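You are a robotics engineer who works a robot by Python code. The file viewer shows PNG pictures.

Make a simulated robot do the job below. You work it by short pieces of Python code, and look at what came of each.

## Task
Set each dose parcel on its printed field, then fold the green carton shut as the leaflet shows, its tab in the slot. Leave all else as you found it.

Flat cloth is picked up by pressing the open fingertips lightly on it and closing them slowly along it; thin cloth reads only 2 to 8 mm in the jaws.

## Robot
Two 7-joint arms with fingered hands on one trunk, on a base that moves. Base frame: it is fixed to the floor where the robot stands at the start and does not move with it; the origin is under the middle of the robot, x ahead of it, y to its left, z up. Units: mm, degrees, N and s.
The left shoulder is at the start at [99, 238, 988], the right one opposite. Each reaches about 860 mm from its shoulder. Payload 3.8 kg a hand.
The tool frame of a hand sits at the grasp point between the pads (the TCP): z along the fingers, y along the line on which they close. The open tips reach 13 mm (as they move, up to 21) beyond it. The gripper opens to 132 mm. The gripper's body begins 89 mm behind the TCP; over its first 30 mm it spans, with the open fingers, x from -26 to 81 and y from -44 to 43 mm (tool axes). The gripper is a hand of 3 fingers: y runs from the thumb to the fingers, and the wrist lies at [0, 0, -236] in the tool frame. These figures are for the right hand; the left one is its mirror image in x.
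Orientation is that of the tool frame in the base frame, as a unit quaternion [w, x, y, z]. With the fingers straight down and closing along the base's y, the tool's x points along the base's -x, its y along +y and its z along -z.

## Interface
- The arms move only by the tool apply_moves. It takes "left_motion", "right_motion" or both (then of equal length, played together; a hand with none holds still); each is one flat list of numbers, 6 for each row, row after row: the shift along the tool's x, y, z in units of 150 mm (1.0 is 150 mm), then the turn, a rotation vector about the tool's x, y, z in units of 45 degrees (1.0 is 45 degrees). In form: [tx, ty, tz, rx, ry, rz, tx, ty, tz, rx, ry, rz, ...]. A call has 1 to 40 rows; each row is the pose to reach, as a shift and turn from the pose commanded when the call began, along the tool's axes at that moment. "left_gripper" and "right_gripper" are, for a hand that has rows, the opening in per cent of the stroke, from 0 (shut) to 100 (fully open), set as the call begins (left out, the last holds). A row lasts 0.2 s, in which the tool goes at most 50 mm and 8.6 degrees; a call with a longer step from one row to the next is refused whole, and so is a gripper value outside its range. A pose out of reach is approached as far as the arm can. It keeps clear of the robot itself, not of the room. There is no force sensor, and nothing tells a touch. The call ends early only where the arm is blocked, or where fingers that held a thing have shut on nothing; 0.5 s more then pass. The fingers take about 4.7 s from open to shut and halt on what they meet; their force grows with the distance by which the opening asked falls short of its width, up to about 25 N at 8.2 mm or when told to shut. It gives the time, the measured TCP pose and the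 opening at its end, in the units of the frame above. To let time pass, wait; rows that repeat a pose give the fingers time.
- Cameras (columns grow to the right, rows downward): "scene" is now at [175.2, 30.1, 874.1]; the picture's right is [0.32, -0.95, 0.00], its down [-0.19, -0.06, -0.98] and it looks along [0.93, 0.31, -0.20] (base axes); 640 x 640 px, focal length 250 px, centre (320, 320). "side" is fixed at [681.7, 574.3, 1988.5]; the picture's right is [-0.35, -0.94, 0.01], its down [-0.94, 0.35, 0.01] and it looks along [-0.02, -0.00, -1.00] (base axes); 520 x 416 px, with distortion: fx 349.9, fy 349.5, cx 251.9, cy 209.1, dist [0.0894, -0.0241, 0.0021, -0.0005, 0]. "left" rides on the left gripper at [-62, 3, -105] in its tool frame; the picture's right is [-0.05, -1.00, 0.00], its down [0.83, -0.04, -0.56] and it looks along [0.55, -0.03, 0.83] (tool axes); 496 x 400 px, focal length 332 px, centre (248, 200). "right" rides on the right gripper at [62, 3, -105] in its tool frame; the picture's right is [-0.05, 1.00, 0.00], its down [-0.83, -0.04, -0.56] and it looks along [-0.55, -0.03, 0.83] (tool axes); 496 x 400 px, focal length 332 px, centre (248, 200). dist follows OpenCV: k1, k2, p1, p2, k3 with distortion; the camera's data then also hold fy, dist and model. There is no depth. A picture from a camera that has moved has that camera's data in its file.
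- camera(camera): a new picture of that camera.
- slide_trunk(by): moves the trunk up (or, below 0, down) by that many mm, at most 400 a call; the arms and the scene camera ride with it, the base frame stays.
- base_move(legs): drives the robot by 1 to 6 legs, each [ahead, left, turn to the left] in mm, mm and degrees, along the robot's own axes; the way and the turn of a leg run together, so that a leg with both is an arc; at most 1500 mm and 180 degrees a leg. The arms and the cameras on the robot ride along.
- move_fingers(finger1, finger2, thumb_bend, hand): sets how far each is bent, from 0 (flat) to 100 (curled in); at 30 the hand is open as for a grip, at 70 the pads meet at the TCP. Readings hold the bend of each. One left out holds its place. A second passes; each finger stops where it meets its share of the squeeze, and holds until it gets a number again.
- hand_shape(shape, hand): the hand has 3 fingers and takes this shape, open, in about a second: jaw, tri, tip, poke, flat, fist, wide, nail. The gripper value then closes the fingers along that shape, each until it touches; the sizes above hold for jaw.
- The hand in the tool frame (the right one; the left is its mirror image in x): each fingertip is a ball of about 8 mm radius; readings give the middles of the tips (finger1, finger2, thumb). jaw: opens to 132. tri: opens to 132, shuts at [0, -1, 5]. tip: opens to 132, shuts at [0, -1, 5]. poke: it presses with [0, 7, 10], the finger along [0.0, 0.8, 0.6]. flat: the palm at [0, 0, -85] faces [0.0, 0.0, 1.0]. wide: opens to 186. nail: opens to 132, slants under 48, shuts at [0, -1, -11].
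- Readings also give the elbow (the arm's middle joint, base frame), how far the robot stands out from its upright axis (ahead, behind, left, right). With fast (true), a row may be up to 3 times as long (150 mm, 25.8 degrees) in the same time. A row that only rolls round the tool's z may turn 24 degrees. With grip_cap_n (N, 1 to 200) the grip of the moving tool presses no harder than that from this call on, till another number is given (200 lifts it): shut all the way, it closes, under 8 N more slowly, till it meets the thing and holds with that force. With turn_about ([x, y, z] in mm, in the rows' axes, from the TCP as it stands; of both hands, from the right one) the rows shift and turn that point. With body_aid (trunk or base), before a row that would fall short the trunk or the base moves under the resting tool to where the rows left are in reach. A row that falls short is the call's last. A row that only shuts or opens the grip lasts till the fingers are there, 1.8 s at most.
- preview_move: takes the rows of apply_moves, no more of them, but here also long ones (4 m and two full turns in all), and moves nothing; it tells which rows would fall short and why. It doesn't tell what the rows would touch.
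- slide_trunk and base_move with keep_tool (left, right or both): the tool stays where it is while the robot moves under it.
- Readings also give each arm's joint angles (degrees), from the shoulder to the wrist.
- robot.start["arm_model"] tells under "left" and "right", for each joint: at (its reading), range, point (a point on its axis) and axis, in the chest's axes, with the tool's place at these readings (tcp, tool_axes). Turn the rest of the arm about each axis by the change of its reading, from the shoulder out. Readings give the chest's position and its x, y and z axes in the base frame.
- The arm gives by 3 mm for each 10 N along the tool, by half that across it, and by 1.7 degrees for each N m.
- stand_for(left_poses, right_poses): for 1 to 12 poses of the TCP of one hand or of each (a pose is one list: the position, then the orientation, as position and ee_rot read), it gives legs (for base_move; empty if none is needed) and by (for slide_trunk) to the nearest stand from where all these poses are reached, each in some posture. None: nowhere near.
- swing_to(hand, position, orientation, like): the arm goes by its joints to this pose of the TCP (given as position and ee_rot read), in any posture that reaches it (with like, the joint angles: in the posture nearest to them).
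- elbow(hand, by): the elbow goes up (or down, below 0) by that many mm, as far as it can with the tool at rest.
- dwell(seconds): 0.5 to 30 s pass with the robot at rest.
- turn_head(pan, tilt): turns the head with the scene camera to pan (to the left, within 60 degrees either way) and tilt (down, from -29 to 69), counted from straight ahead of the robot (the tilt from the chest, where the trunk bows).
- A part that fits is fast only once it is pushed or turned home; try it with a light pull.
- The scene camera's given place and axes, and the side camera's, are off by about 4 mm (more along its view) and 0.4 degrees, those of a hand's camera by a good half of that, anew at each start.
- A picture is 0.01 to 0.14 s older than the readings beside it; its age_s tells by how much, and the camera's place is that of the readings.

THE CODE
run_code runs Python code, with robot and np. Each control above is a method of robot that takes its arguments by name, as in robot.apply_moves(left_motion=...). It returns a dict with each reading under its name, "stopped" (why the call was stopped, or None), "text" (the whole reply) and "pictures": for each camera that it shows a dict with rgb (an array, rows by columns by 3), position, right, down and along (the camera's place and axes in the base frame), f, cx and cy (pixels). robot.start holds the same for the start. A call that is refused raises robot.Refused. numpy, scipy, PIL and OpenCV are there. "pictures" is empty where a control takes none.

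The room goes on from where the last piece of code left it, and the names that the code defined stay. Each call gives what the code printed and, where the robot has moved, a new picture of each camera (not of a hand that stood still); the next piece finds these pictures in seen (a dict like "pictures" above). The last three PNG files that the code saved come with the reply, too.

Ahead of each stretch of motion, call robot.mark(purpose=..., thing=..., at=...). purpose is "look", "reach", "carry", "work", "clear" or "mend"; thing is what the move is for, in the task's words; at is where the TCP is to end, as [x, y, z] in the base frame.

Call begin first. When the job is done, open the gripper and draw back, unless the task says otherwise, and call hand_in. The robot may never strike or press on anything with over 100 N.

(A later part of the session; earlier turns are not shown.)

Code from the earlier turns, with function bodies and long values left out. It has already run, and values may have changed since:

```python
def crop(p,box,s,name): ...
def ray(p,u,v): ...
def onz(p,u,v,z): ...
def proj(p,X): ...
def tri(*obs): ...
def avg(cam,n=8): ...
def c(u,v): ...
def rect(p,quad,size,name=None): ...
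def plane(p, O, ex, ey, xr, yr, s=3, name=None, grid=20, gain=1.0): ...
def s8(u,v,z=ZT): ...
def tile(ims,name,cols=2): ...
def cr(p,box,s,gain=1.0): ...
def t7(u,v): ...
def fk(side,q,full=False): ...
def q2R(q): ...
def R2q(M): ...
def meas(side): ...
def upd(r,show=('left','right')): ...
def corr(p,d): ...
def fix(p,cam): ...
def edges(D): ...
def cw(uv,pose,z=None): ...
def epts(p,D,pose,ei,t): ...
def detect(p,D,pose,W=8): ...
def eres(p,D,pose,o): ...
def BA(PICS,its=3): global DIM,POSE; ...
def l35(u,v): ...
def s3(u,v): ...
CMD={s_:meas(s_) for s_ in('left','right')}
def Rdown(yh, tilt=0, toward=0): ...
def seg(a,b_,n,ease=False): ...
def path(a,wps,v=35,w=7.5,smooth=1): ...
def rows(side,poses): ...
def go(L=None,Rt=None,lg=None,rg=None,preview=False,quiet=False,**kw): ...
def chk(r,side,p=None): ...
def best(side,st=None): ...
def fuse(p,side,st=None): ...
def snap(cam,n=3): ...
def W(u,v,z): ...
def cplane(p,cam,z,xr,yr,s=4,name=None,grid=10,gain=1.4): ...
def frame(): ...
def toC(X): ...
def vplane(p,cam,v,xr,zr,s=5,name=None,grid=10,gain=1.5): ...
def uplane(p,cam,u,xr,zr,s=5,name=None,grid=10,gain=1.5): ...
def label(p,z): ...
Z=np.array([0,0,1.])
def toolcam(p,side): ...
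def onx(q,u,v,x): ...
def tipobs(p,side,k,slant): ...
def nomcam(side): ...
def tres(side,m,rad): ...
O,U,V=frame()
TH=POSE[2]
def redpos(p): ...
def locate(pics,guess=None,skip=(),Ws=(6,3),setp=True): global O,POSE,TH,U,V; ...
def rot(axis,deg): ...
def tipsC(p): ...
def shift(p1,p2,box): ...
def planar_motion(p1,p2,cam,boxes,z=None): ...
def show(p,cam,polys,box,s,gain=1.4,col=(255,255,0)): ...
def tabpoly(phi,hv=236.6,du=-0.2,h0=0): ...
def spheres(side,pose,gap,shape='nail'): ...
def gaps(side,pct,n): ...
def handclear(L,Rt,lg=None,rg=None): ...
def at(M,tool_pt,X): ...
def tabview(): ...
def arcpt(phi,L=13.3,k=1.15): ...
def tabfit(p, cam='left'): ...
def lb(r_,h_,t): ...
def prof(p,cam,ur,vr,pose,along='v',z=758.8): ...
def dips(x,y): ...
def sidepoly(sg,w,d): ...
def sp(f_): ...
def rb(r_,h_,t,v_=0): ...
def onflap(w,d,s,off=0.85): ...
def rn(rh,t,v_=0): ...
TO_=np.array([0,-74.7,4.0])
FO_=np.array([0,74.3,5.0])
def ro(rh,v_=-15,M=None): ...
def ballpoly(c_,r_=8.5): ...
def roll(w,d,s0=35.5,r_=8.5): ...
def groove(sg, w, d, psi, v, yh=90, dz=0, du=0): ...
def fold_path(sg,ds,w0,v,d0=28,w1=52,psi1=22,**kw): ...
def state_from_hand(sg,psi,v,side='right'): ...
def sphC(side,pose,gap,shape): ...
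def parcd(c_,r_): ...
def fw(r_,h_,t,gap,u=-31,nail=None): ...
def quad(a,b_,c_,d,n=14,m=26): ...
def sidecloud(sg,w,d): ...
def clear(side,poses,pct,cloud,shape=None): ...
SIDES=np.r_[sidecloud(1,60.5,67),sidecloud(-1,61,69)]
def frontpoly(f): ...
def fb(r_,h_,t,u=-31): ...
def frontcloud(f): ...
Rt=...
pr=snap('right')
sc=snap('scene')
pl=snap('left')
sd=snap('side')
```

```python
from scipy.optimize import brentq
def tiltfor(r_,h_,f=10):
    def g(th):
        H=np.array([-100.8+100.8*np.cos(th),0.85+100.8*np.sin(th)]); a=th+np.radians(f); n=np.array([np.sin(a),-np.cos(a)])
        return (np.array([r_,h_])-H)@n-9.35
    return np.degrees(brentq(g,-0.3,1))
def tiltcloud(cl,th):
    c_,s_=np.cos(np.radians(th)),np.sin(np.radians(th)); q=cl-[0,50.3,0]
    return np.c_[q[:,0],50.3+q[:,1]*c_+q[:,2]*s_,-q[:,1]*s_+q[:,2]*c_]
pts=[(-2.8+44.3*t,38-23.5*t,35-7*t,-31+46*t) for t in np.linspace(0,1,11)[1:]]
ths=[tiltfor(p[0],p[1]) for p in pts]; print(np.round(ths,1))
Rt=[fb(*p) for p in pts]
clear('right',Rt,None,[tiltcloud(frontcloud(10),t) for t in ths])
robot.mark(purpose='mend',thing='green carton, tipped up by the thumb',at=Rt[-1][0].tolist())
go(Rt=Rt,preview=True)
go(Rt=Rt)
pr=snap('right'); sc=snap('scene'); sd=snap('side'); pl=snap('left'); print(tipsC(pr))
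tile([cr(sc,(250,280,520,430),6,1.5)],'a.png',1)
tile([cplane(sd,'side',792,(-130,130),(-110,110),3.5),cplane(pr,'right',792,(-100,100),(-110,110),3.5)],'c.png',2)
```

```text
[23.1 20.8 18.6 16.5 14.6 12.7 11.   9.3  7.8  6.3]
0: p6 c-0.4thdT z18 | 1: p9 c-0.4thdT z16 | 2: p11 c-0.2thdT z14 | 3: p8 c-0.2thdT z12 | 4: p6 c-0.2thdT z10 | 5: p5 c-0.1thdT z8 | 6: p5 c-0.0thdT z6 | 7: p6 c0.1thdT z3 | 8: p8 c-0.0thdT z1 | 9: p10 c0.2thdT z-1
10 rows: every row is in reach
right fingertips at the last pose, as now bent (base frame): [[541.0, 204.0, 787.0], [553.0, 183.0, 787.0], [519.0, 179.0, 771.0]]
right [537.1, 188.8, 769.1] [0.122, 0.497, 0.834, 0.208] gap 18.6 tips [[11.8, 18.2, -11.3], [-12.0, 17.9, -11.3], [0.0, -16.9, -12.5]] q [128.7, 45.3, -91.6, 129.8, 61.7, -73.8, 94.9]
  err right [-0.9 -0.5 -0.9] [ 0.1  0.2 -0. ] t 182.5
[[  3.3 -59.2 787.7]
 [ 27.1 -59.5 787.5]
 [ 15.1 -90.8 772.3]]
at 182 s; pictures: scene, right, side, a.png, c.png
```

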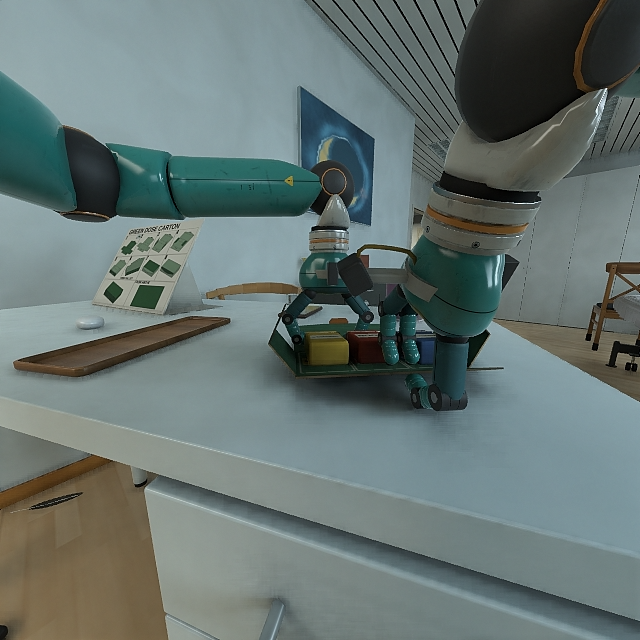

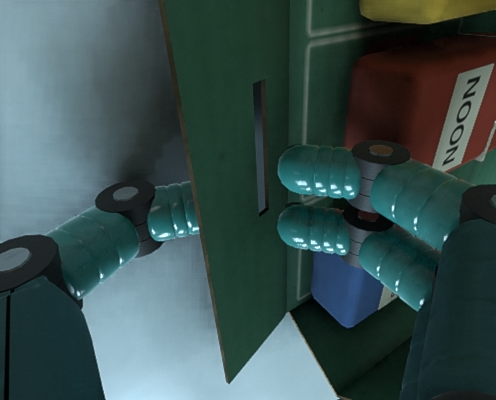

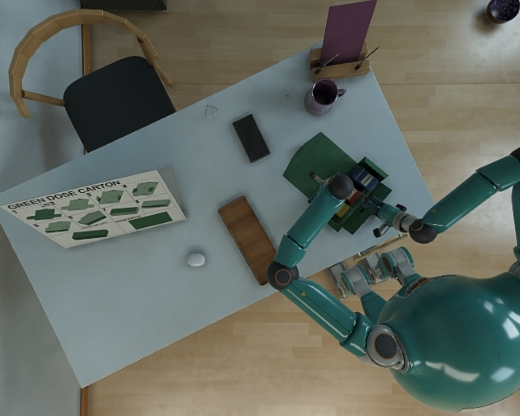

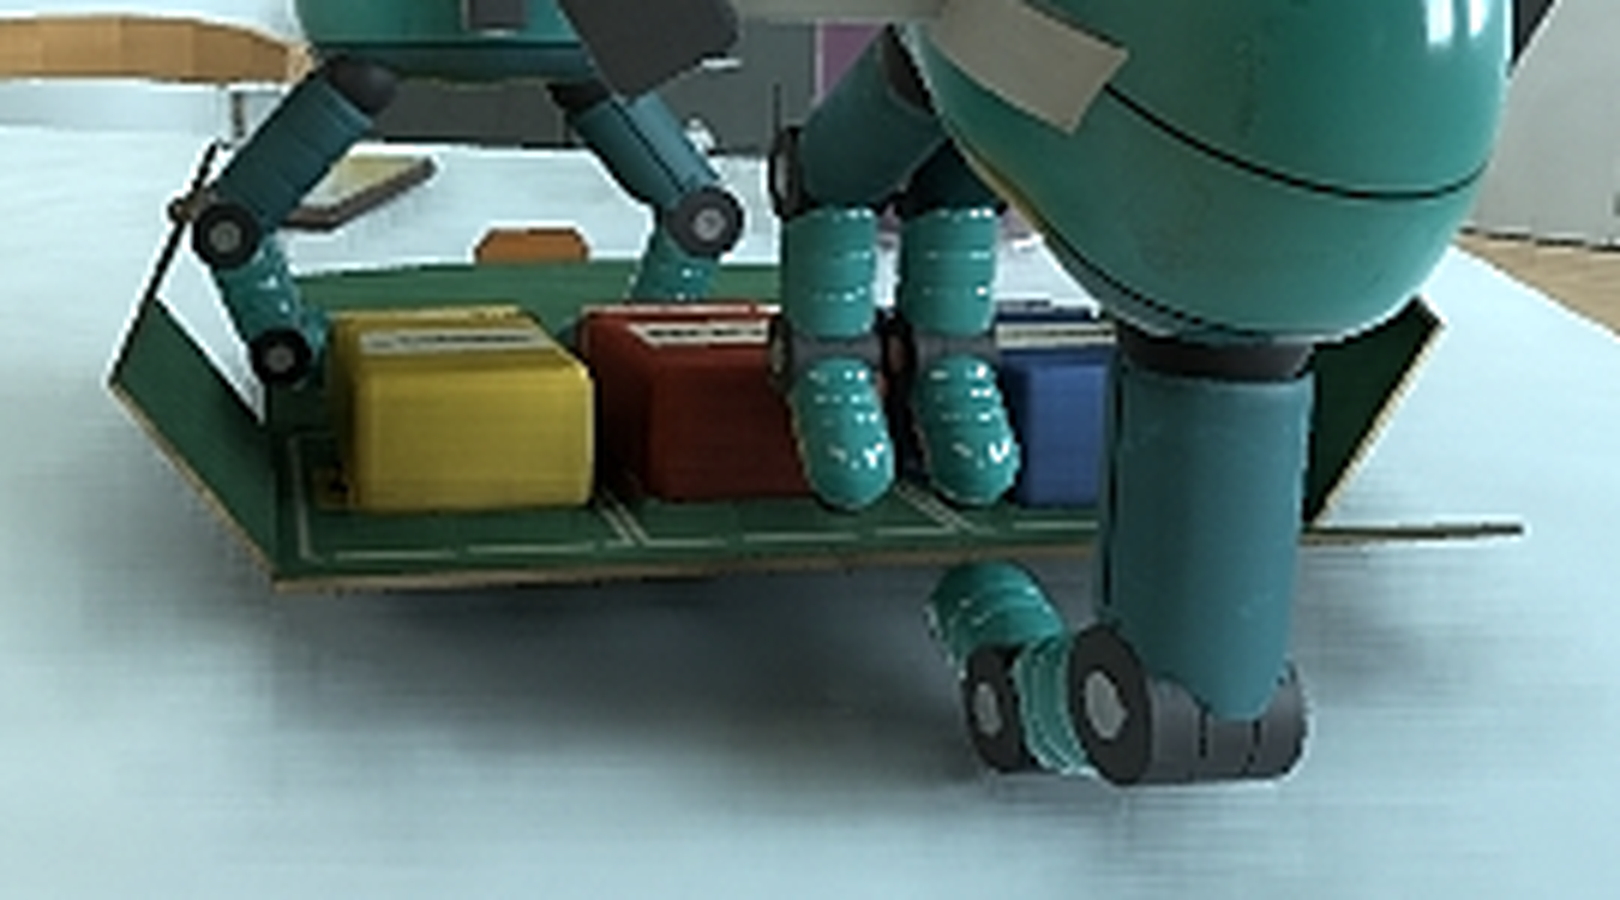

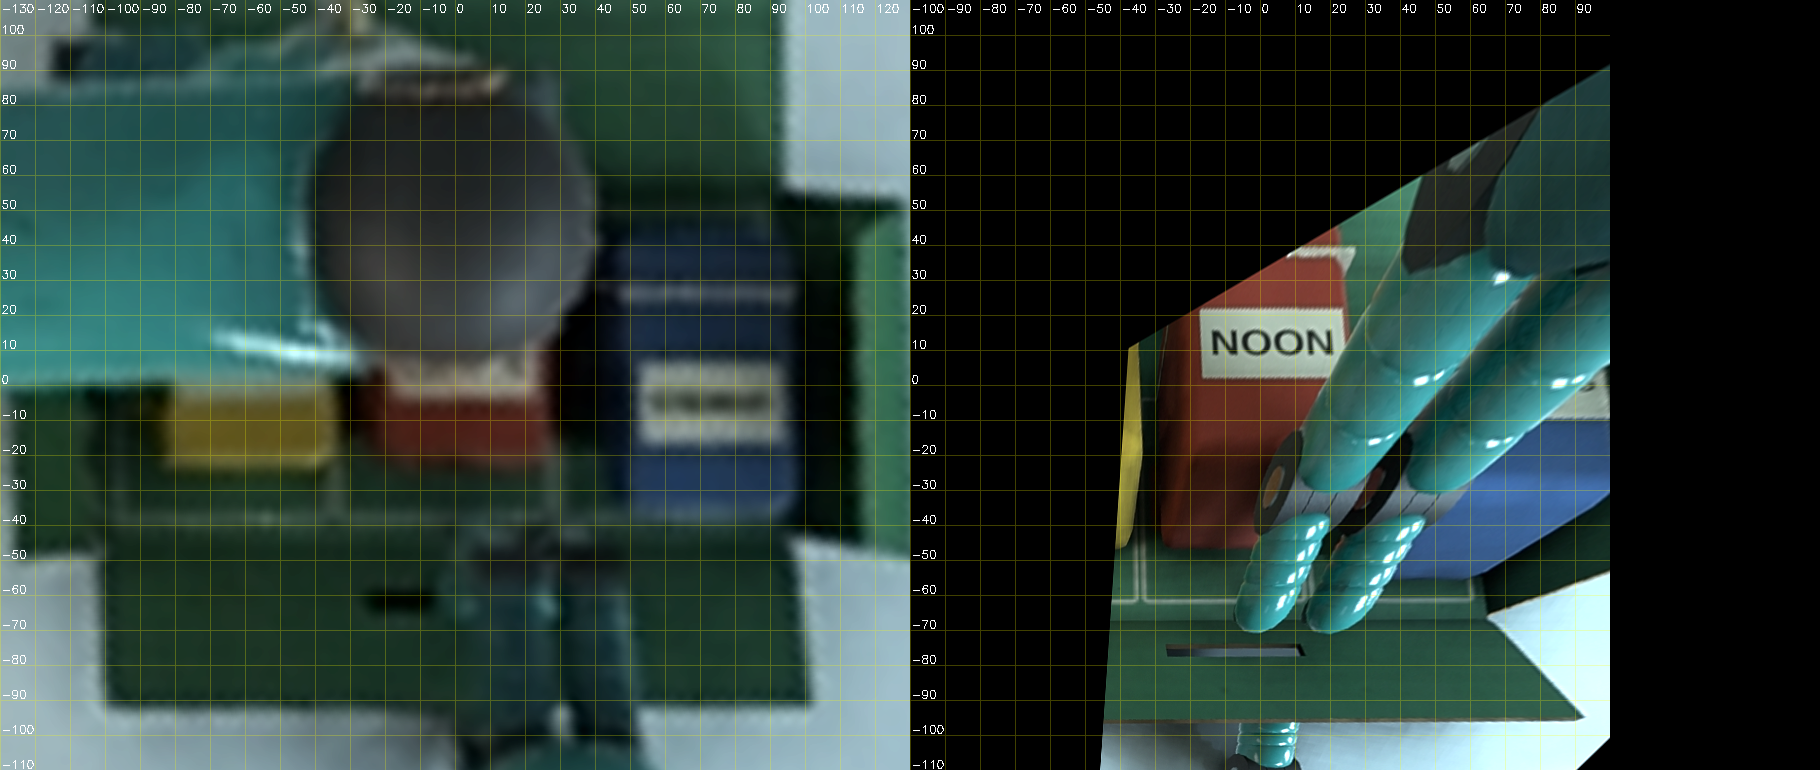

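```python
MV=Rdown(TH+90)
robot.mark(purpose='mend',thing='yellow and red dose parcels',at=W(-31,-6,799).tolist())
c0=CMD['left']
L=[(c0[0]+2*Z,MV),(c0[0]+5*Z,MV),(c0[0]+9*Z,MV),(W(-45,81,768),MV),(W(-41,79,790),MV),(W(-38,70,812),MV)]
Rt=[fb(41.5,14.5,28,u) for u in(32,50,66)]
go(L=L,Rt=Rt)
L=path(CMD['left'],[(W(-33,40,822),MV,18),(W(-31,9,819),MV,14)])
handclear(L,None,lg=45)
go(L=L,lg=45)
pl=snap('left'); sc=snap('scene'); sd=snap('side'); pr=snap('right'); print(tipsC(pl))
tile([cr(sc,(250,280,520,430),6,1.5)],'a.png',1)
tile([cplane(pl,'left',794,(-120,100),(-50,110),4),cplane(pl,'left',762,(-120,100),(-10,150),4)],'c.png',2)
```

```text
left [639.0, 301.5, 810.6] [-0.001, -0.245, 0.97, -0.001] gap 44.0 tips [[-12.2, 31.8, -10.6], [11.5, 31.1, -10.0], [0.3, -31.9, -11.8]] q [111.5, 58.2, -63.4, 97.0, -88.5, 97.4, -1.1]
right [562.7, 144.0, 770.5] [0.122, 0.497, 0.834, 0.208] gap 19.5 tips [[11.8, 18.2, -11.3], [-12.0, 17.9, -11.3], [-0.8, -19.0, -11.6]] q [126.9, 55.2, -92.1, 132.0, 61.6, -70.3, 87.8]
  err left [ 3.6 -0.9 -1.4] [-0.1  0.1 -0.1] t 184.1
  err right [ 0.4 -0.5  0.5] [ 0.1  0.2 -0. ] t 184.1
0:85(thm/f1pT) z61,-1 1:73(thm/f1pT) z56,-1 2:63(thpT/f1pT) z49,-1 3:53(thm/f1pT) z48,-1 4:44(thm/f1pT) z47,-1
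left [586.0, 267.9, 819.3] [-0.001, -0.245, 0.97, -0.001] gap 59.0 tips [[-12.8, 38.0, -2.9], [12.2, 38.0, -2.5], [0.0, -38.1, -5.0]] q [112.2, 57.3, -62.4, 108.1, -86.5, 98.3, 11.2]
  err left [0.9 0.7 0.3] [-0.1  0.1 -0.1] t 185.5
[[-68.7  23.5 821.1]
 [-68.8  -1.5 820.7]
 [  7.3  10.5 823.4]]
at 186 s; pictures: scene, right, left, side, a.png, c.png
```

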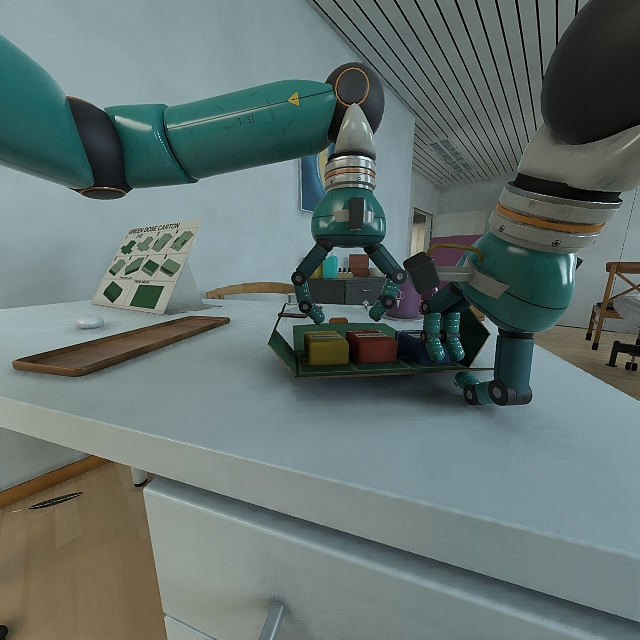

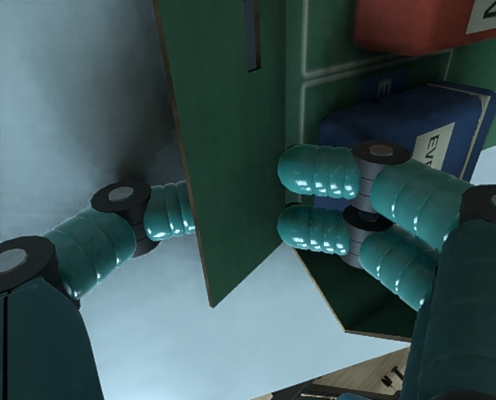

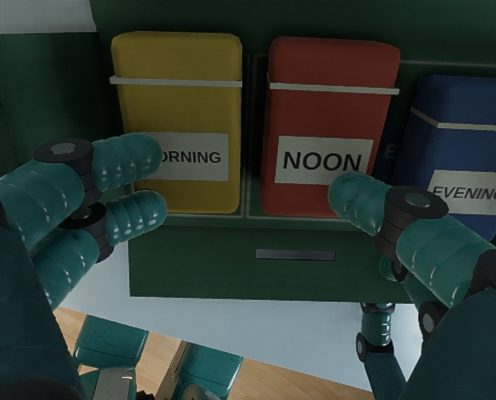

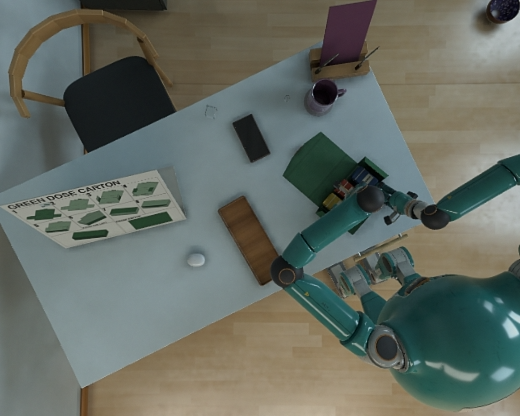

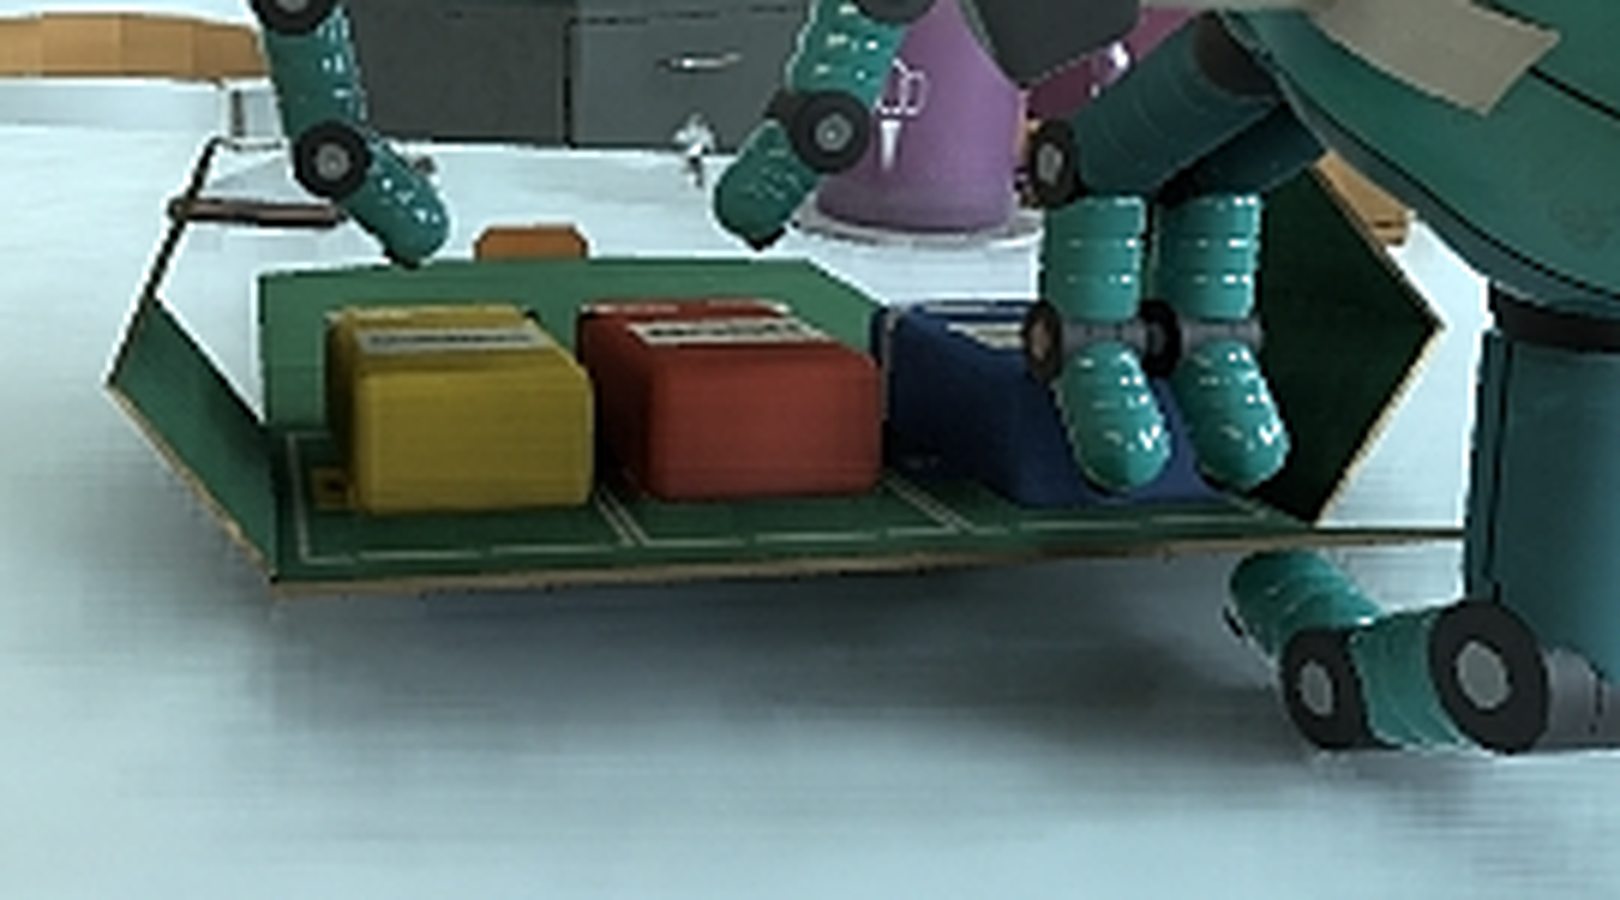

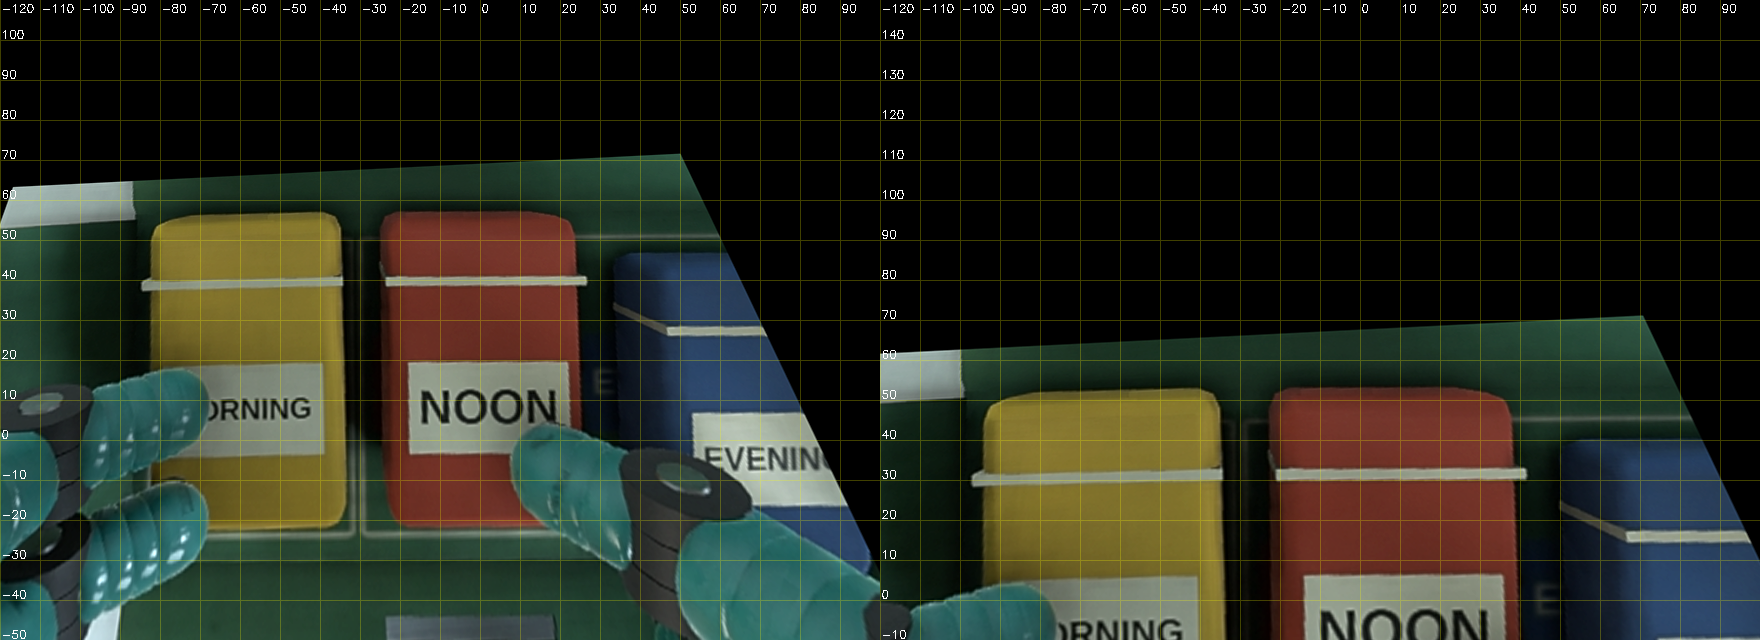

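```python
MY=Rdown(TH+81.7)
L=path(CMD['left'],[(W(-30.5,50,815),MY,22),(W(-30,72,800),MY,16),(W(-30,74,776),MY,13)])
go(L=L,lg=42)
pl=snap('left'); print(tipsC(pl))
tile([cplane(pl,'left',778,(-120,100),(-20,110),5),cplane(pl,'left',761,(-110,30),(-20,110),5)],'c.png',2)
```

```text
left [644.0, 296.5, 776.2] [-0.003, -0.173, 0.985, -0.001] gap 54.9 tips [[-11.4, 35.1, -6.3], [12.1, 36.1, -4.8], [0.1, -36.2, -7.0]] q [108.5, 56.0, -64.3, 95.6, -91.7, 95.0, -9.9]
  err left [ 1.2 -0.8  0.2] [-0.2  0.3 -0.2] t 187.5
[[-61.5  91.8 782.4]
 [-66.   68.7 781. ]
 [  7.3  69.8 783.3]]
at 188 s; pictures: scene, left, side
```

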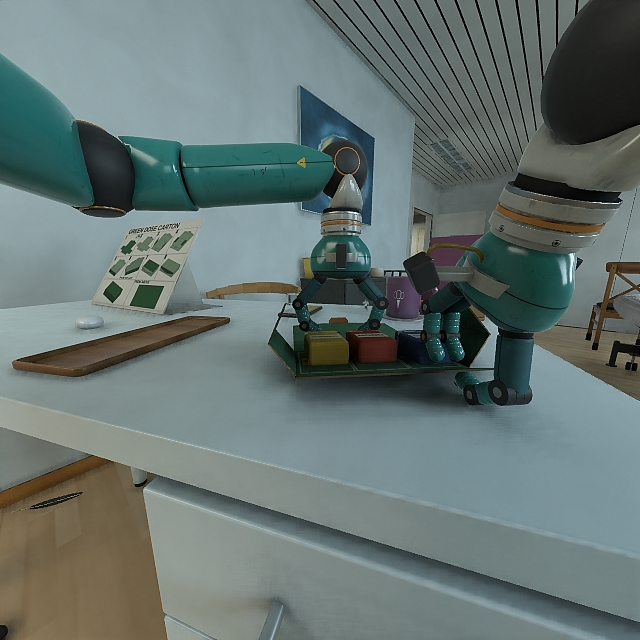

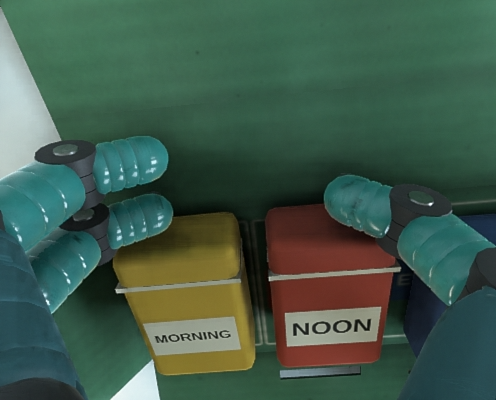

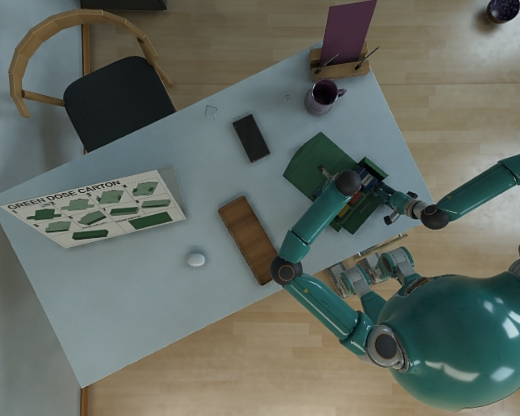

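```python
go(L=seg(CMD['left'],(W(-30.5,55.5,776),MY),5))
pl=snap('left'); sc=snap('scene'); print(tipsC(pl))
tile([cplane(pl,'left',795,(-100,100),(-50,70),4.5),cplane(pl,'left',761,(-110,90),(-20,100),4.5)],'c.png',2)
tile([cr(sc,(250,300,520,420),6,1.5)],'a.png',1)
```

```text
left [625.6, 288.8, 775.0] [-0.002, -0.173, 0.985, -0.002] gap 55.3 tips [[-11.4, 35.1, -6.3], [12.1, 36.1, -4.8], [-0.4, -36.7, -7.3]] q [108.0, 56.6, -64.0, 100.0, -91.5, 95.1, -6.1]
  err left [-0.7 -0.1 -1. ] [-0.3  0.2 -0.2] t 188.8
[[-63.8  72.3 781.3]
 [-68.3  49.2 779.9]
 [  5.6  50.8 782.6]]
at 189 s; pictures: scene, left, side, c.png, a.png
```

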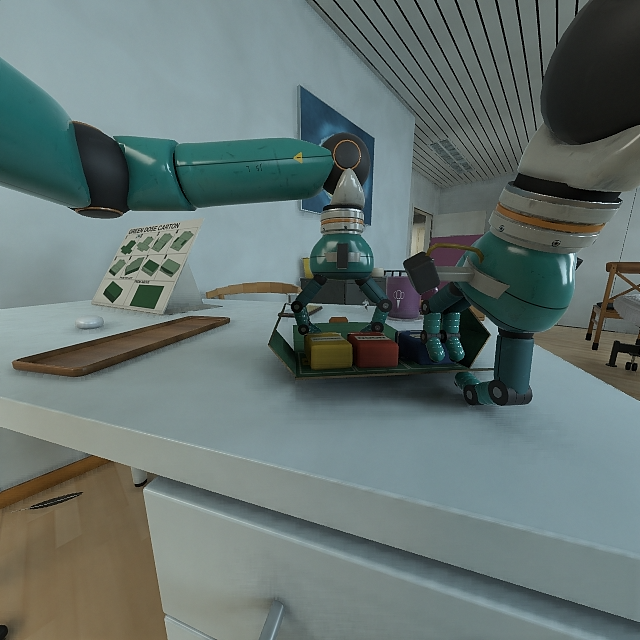

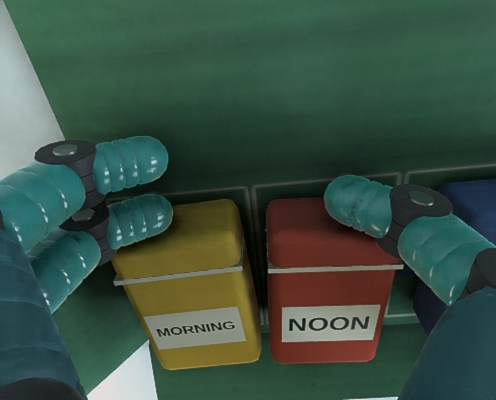

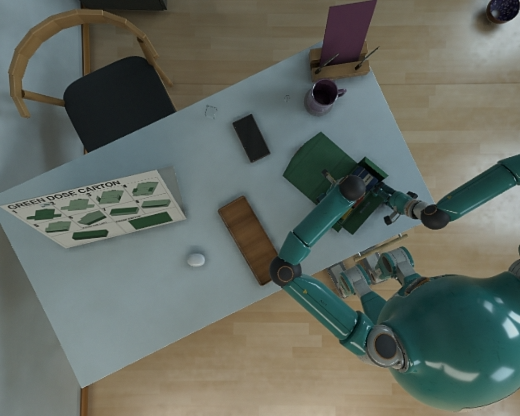

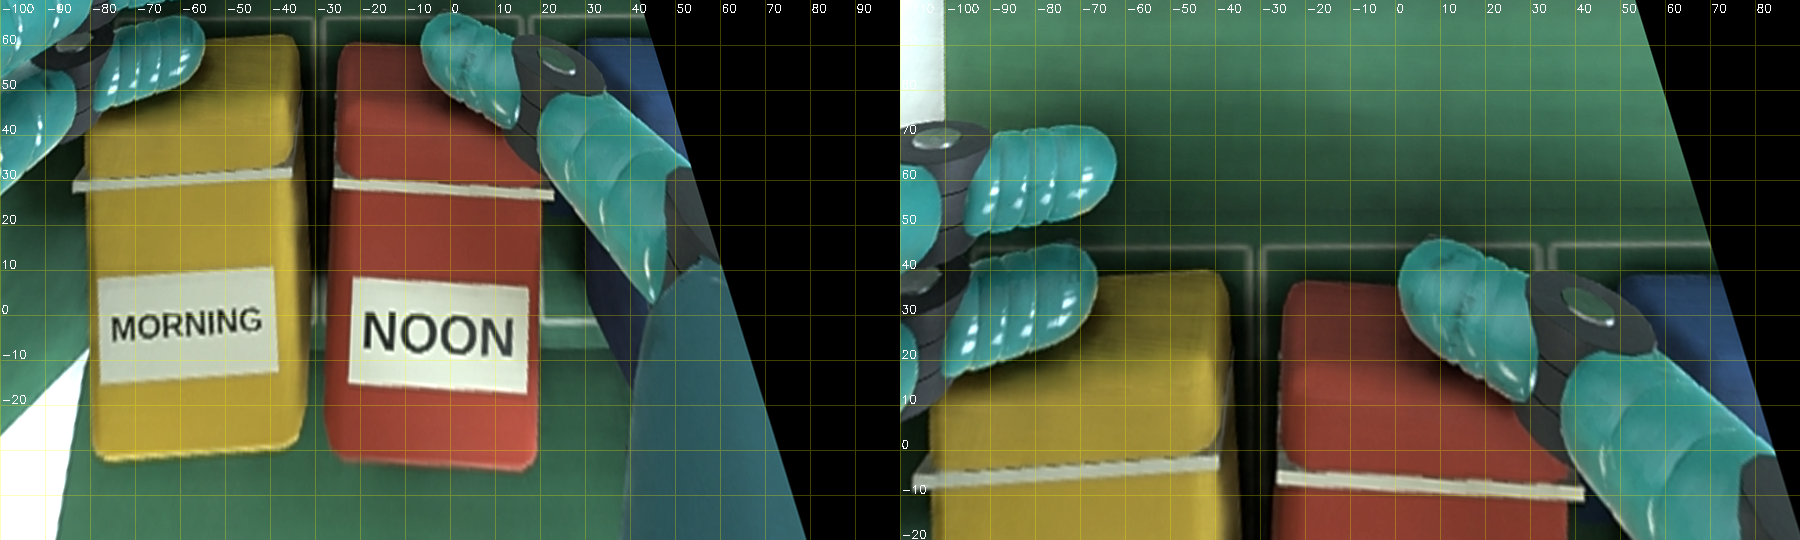

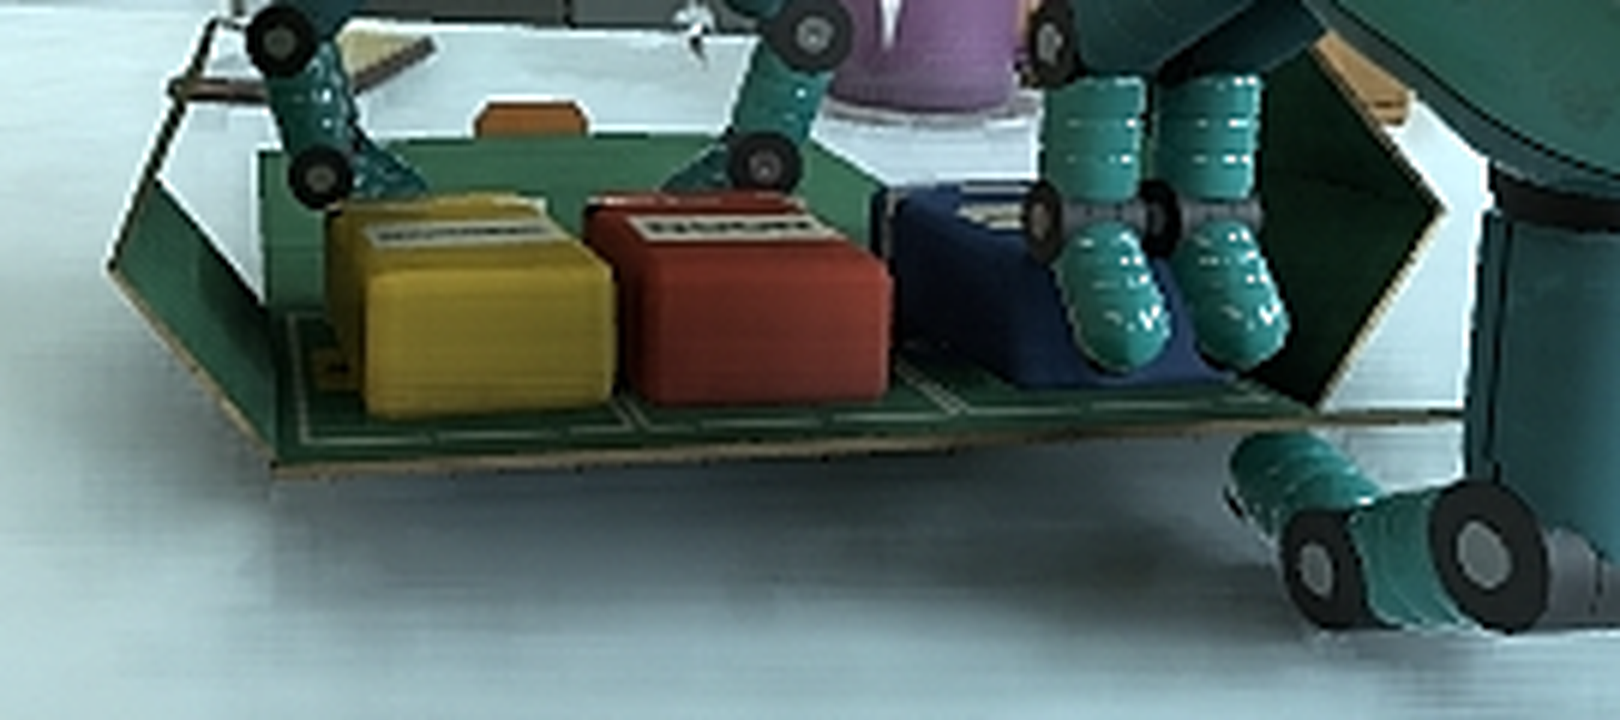

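```python
robot.mark(purpose='mend',thing='yellow and blue dose parcels',at=W(-2,1,799).tolist())
c0=CMD['left']
go(L=[(W(-30.5,58,780),MY),(W(-30,60,793),MY),(W(-28,58,810),MY)],quiet=True)
L=seg(CMD['left'],(W(-15,40,825),MY),3)+seg((W(-15,40,825),MY),(W(4,6,822),MV),10)+seg((W(4,6,822),MV),(W(4,5,811),MV),2)
clear('left',L,100,tiltcloud(SIDES,7)); handclear(L,None,lg=100)
go(L=L,lg=100)
L=[(W(4,v,z),MV) for v,z in[(4.5,807.5),(3,804.5),(1.5,801.5),(1,799)]]
go(L=L)
pl=snap('left'); sc=snap('scene'); print(tipsC(pl))
tile([cplane(pl,'left',790,(-100,100),(-50,70),4.5),cplane(pl,'left',760.2,(-110,110),(-50,70),4.5)],'c.png',2)
tile([show(sc,'scene',[frontpoly(30)],(250,280,520,420),6,1.5)],'a.png',1)
```

```text
err left [1.7 1.5 0.6] [-0.3  0.2 -0.2] t 189.9
0: p17 c16.5f2mT z43 | 1: p20 c20.1f2mT z48 | 2: p24 c24.2f2mT z53 | 3: p24 c24.3f2mT z53 | 4: p23 c24.3f2mT z52 | 5: p23 c24.3f2mT z52 | 6: p23 c24.3f2mT z52 | 7: p22 c24.4f2mT z51 | 8: p22 c24.4f2mT z51 | 9: p22 c24.5f2mT z51 | 10: p22 c24.7f2mT z51 | 11: p21 c22.7thmT z50 | 12: p21 c18.8thmT z50 | 13: p15 c16.5thmT z44 | 14: p10 c17.2thmT z39
0:72(thpT/f1pT) z43,-0 1:66(thm/f1pT) z48,-0 2:60(thm/f1pT) z53,-0 3:56(thm/f1pT) z53,-0 4:52(thmT/f1pT) z53,-0 5:49(thmT/f1pT) z52,-0 6:46(thmT/f1pT) z52,-0 7:43(thmT/f1pT) z52,-0 8:40(thmT/f1pT) z52,-0 9:37(thmT/f1pT) z51,-0 10:35(thmT/f1pT) z51,-0 11:33(thmT/f2pT) z51,-0 12:30(thmT/f2pT) z50,-0 13:30(thmT/f2pT) z45,-0 14:29(thm/f2pT) z39,-0
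left [599.3, 234.9, 811.4] [-0.001, -0.244, 0.97, -0.001] gap 131.4 tips [[-12.6, 74.1, 5.2], [12.2, 74.2, 5.5], [-0.7, -74.6, 4.0]] q [113.6, 51.2, -64.3, 102.9, -88.3, 97.8, 11.9]
  err left [1.  0.4 0.4] [-0.1  0.1 -0.2] t 193.3
left [596.0, 232.8, 801.3] [0.0, -0.244, 0.97, -0.001] gap 131.5 tips [[-11.9, 74.7, 4.1], [12.2, 74.2, 5.5], [-0.7, -74.6, 4.0]] q [112.8, 51.0, -64.8, 103.9, -89.2, 97.1, 12.8]
  err left [1.2 0.2 2.3] [-0.1 -0.  -0.2] t 194.6
[[-70.2  14.  797.5]
 [-69.8 -10.1 796.1]
 [ 79.1   2.2 797.9]]
at 195 s; pictures: scene, left, side, c.png, a.png
```

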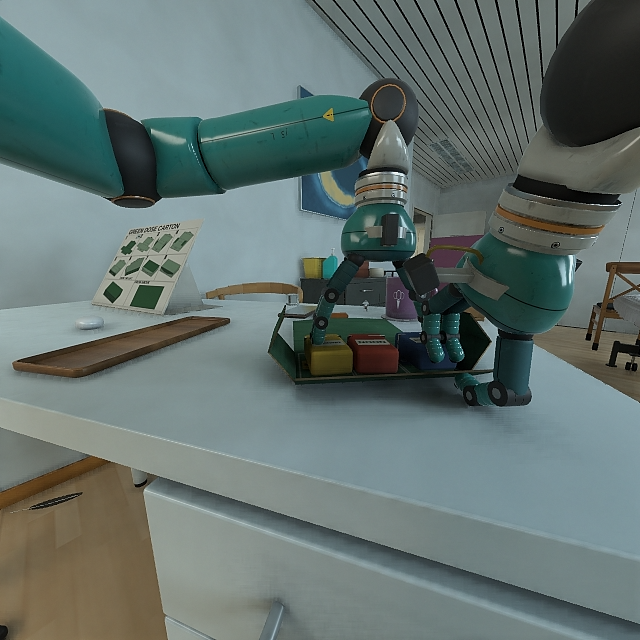

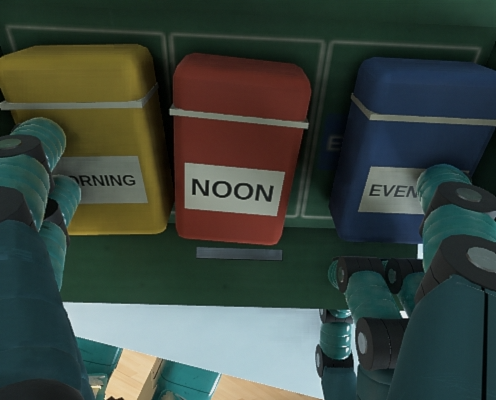

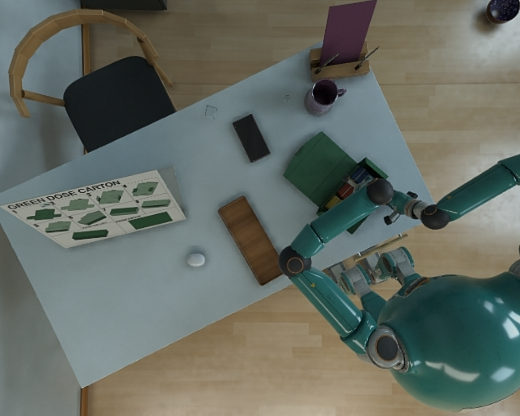

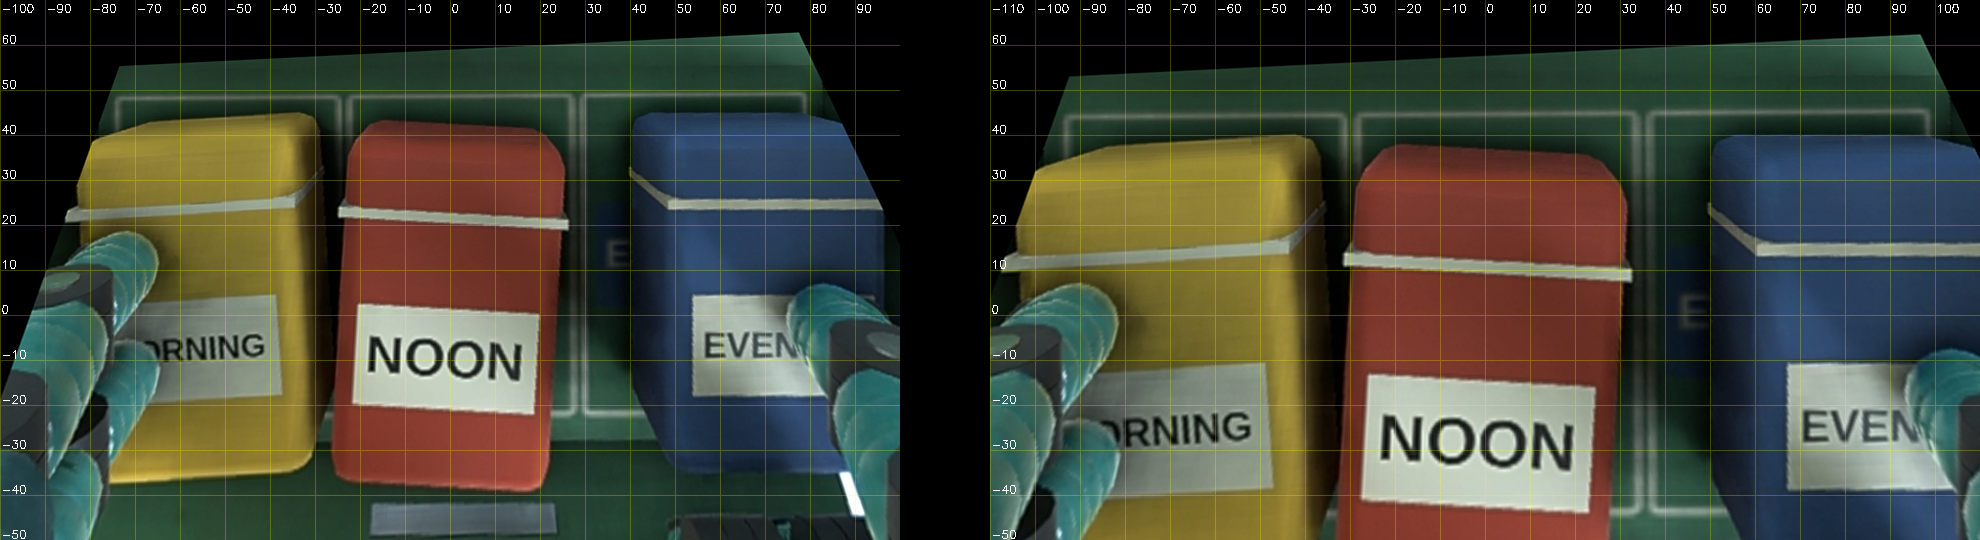

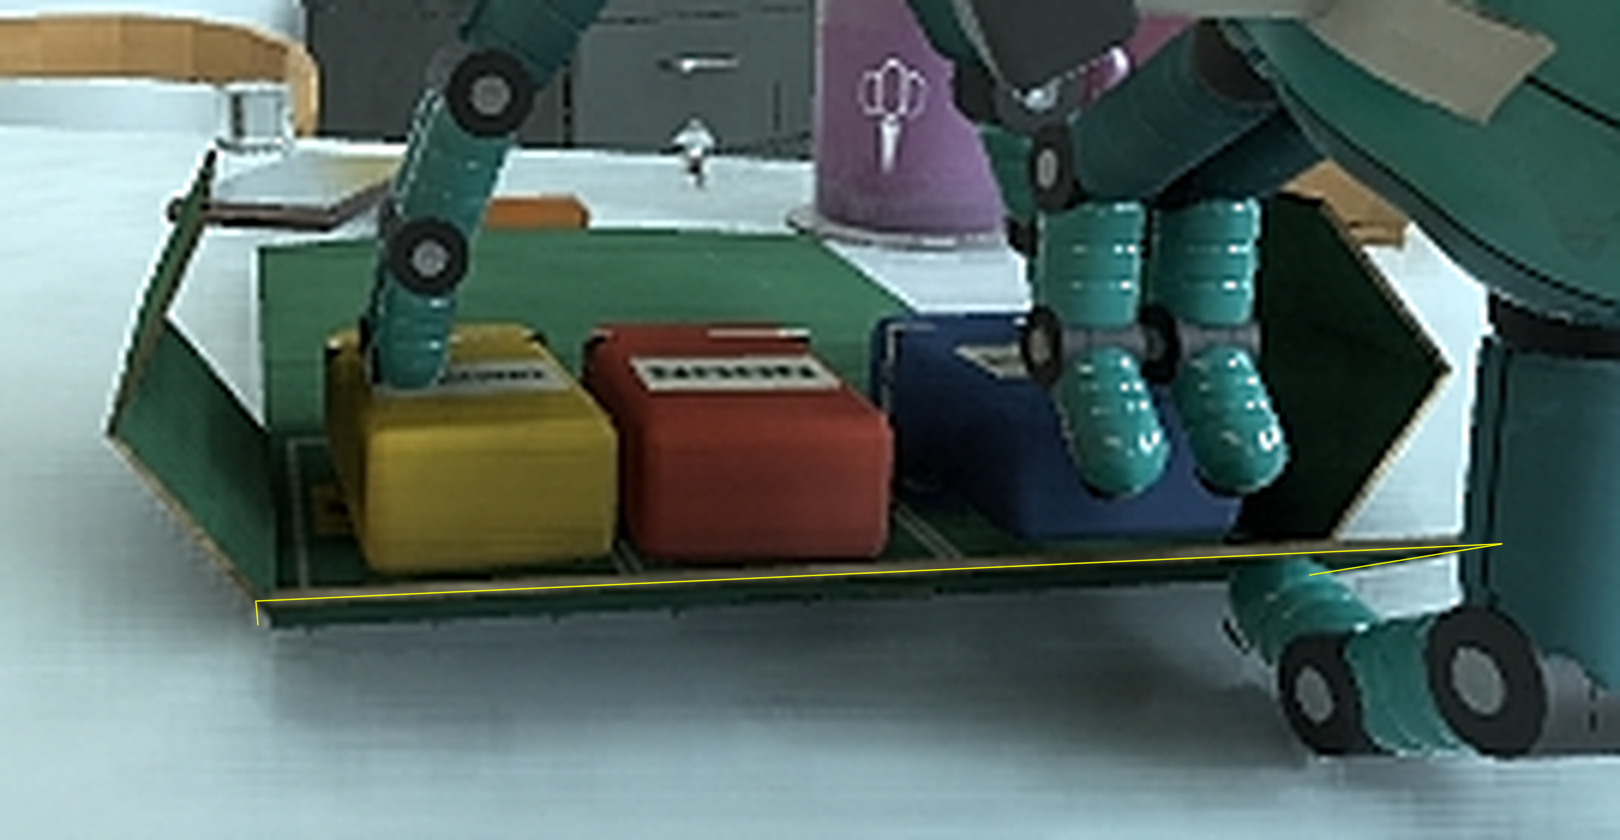

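```python
MR=rot(V,0.5)@MV
print(toC(W(0,0,800)+MR@TO_),toC(W(0,0,800)+MR@FO_))
go(L=[(W(1,1,799),MR),(W(-2,1,799),MR),(W(-4.5,1,799),MR),(W(-4.5,1,799),MR),(W(-2.5,0.5,796.5),MR)])
pl=snap('left'); sc=snap('scene'); print(tipsC(pl))
tile([cplane(pl,'left',790,(-100,100),(-50,70),4.5),cplane(pl,'left',760.2,(-110,110),(-50,70),4.5)],'c.png',2)
tile([show(sc,'scene',[frontpoly(30)],(250,280,520,420),6,1.5)],'a.png',1)
def fface(ph,s,t,u=66):
    a=np.radians(ph); return fb(s*np.cos(a)+9.35*np.sin(a)-1,0.85+s*np.sin(a)-9.35*np.cos(a),t,u)
FS=[(39,42,31),(49,41,35),(60,40,39),(72,39,43),(84,38,46),(96,37,49),(107,36,51)]
Rt=[fface(*x) for x in FS]
handclear(None,Rt); clear('right',Rt,None,[np.r_[frontcloud(f[0]-4),SIDES] for f in FS]); go(Rt=Rt,preview=True)
```

```text
[ 74.7  -0.  795.3] [-74.3  -0.  795.6]
left [591.5, 236.5, 800.7] [-0.001, -0.245, 0.969, 0.001] gap 130.5 tips [[-11.9, 74.7, 4.1], [11.4, 74.8, 3.0], [-0.7, -74.6, 4.0]] q [112.4, 51.7, -64.6, 104.7, -89.0, 97.2, 12.9]
  err left [ 0.2 -1.6  4.2] [-0.4 -0.1 -0.1] t 196.1
[[-75.4  12.3 796.7]
 [-75.5 -11.  797.8]
 [ 73.9   0.8 796.5]]
0:22(thpT/f1pT) z24,4 1:22(thm/f1mT) z24,8 2:18(thm/f1mT) z24,12 3:13(thpT/f1mT) z24,15 4:7(thpT/f1mT) z24,17 5:2(thpT/f1mT) z24,17 6:-3(thpT/f1mT) z24,15
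0: p13 c-3.3thdT z4 | 1: p15 c-3.7thdT z8 | 2: p18 c-4.1thdT z12 | 3: p22 c-4.3thdT z14 | 4: p18 c-4.4thdT z16 | 5: p11 c-4.4thdT z16 | 6: p5 c-4.5thdT z15
7 rows: every row is in reach
right fingertips at the last pose, as now bent (base frame): [[597.0, 177.0, 822.0], [609.0, 155.0, 822.0], [582.0, 155.0, 794.0]]
at 196 s; pictures: scene, left, side, c.png, a.png
```

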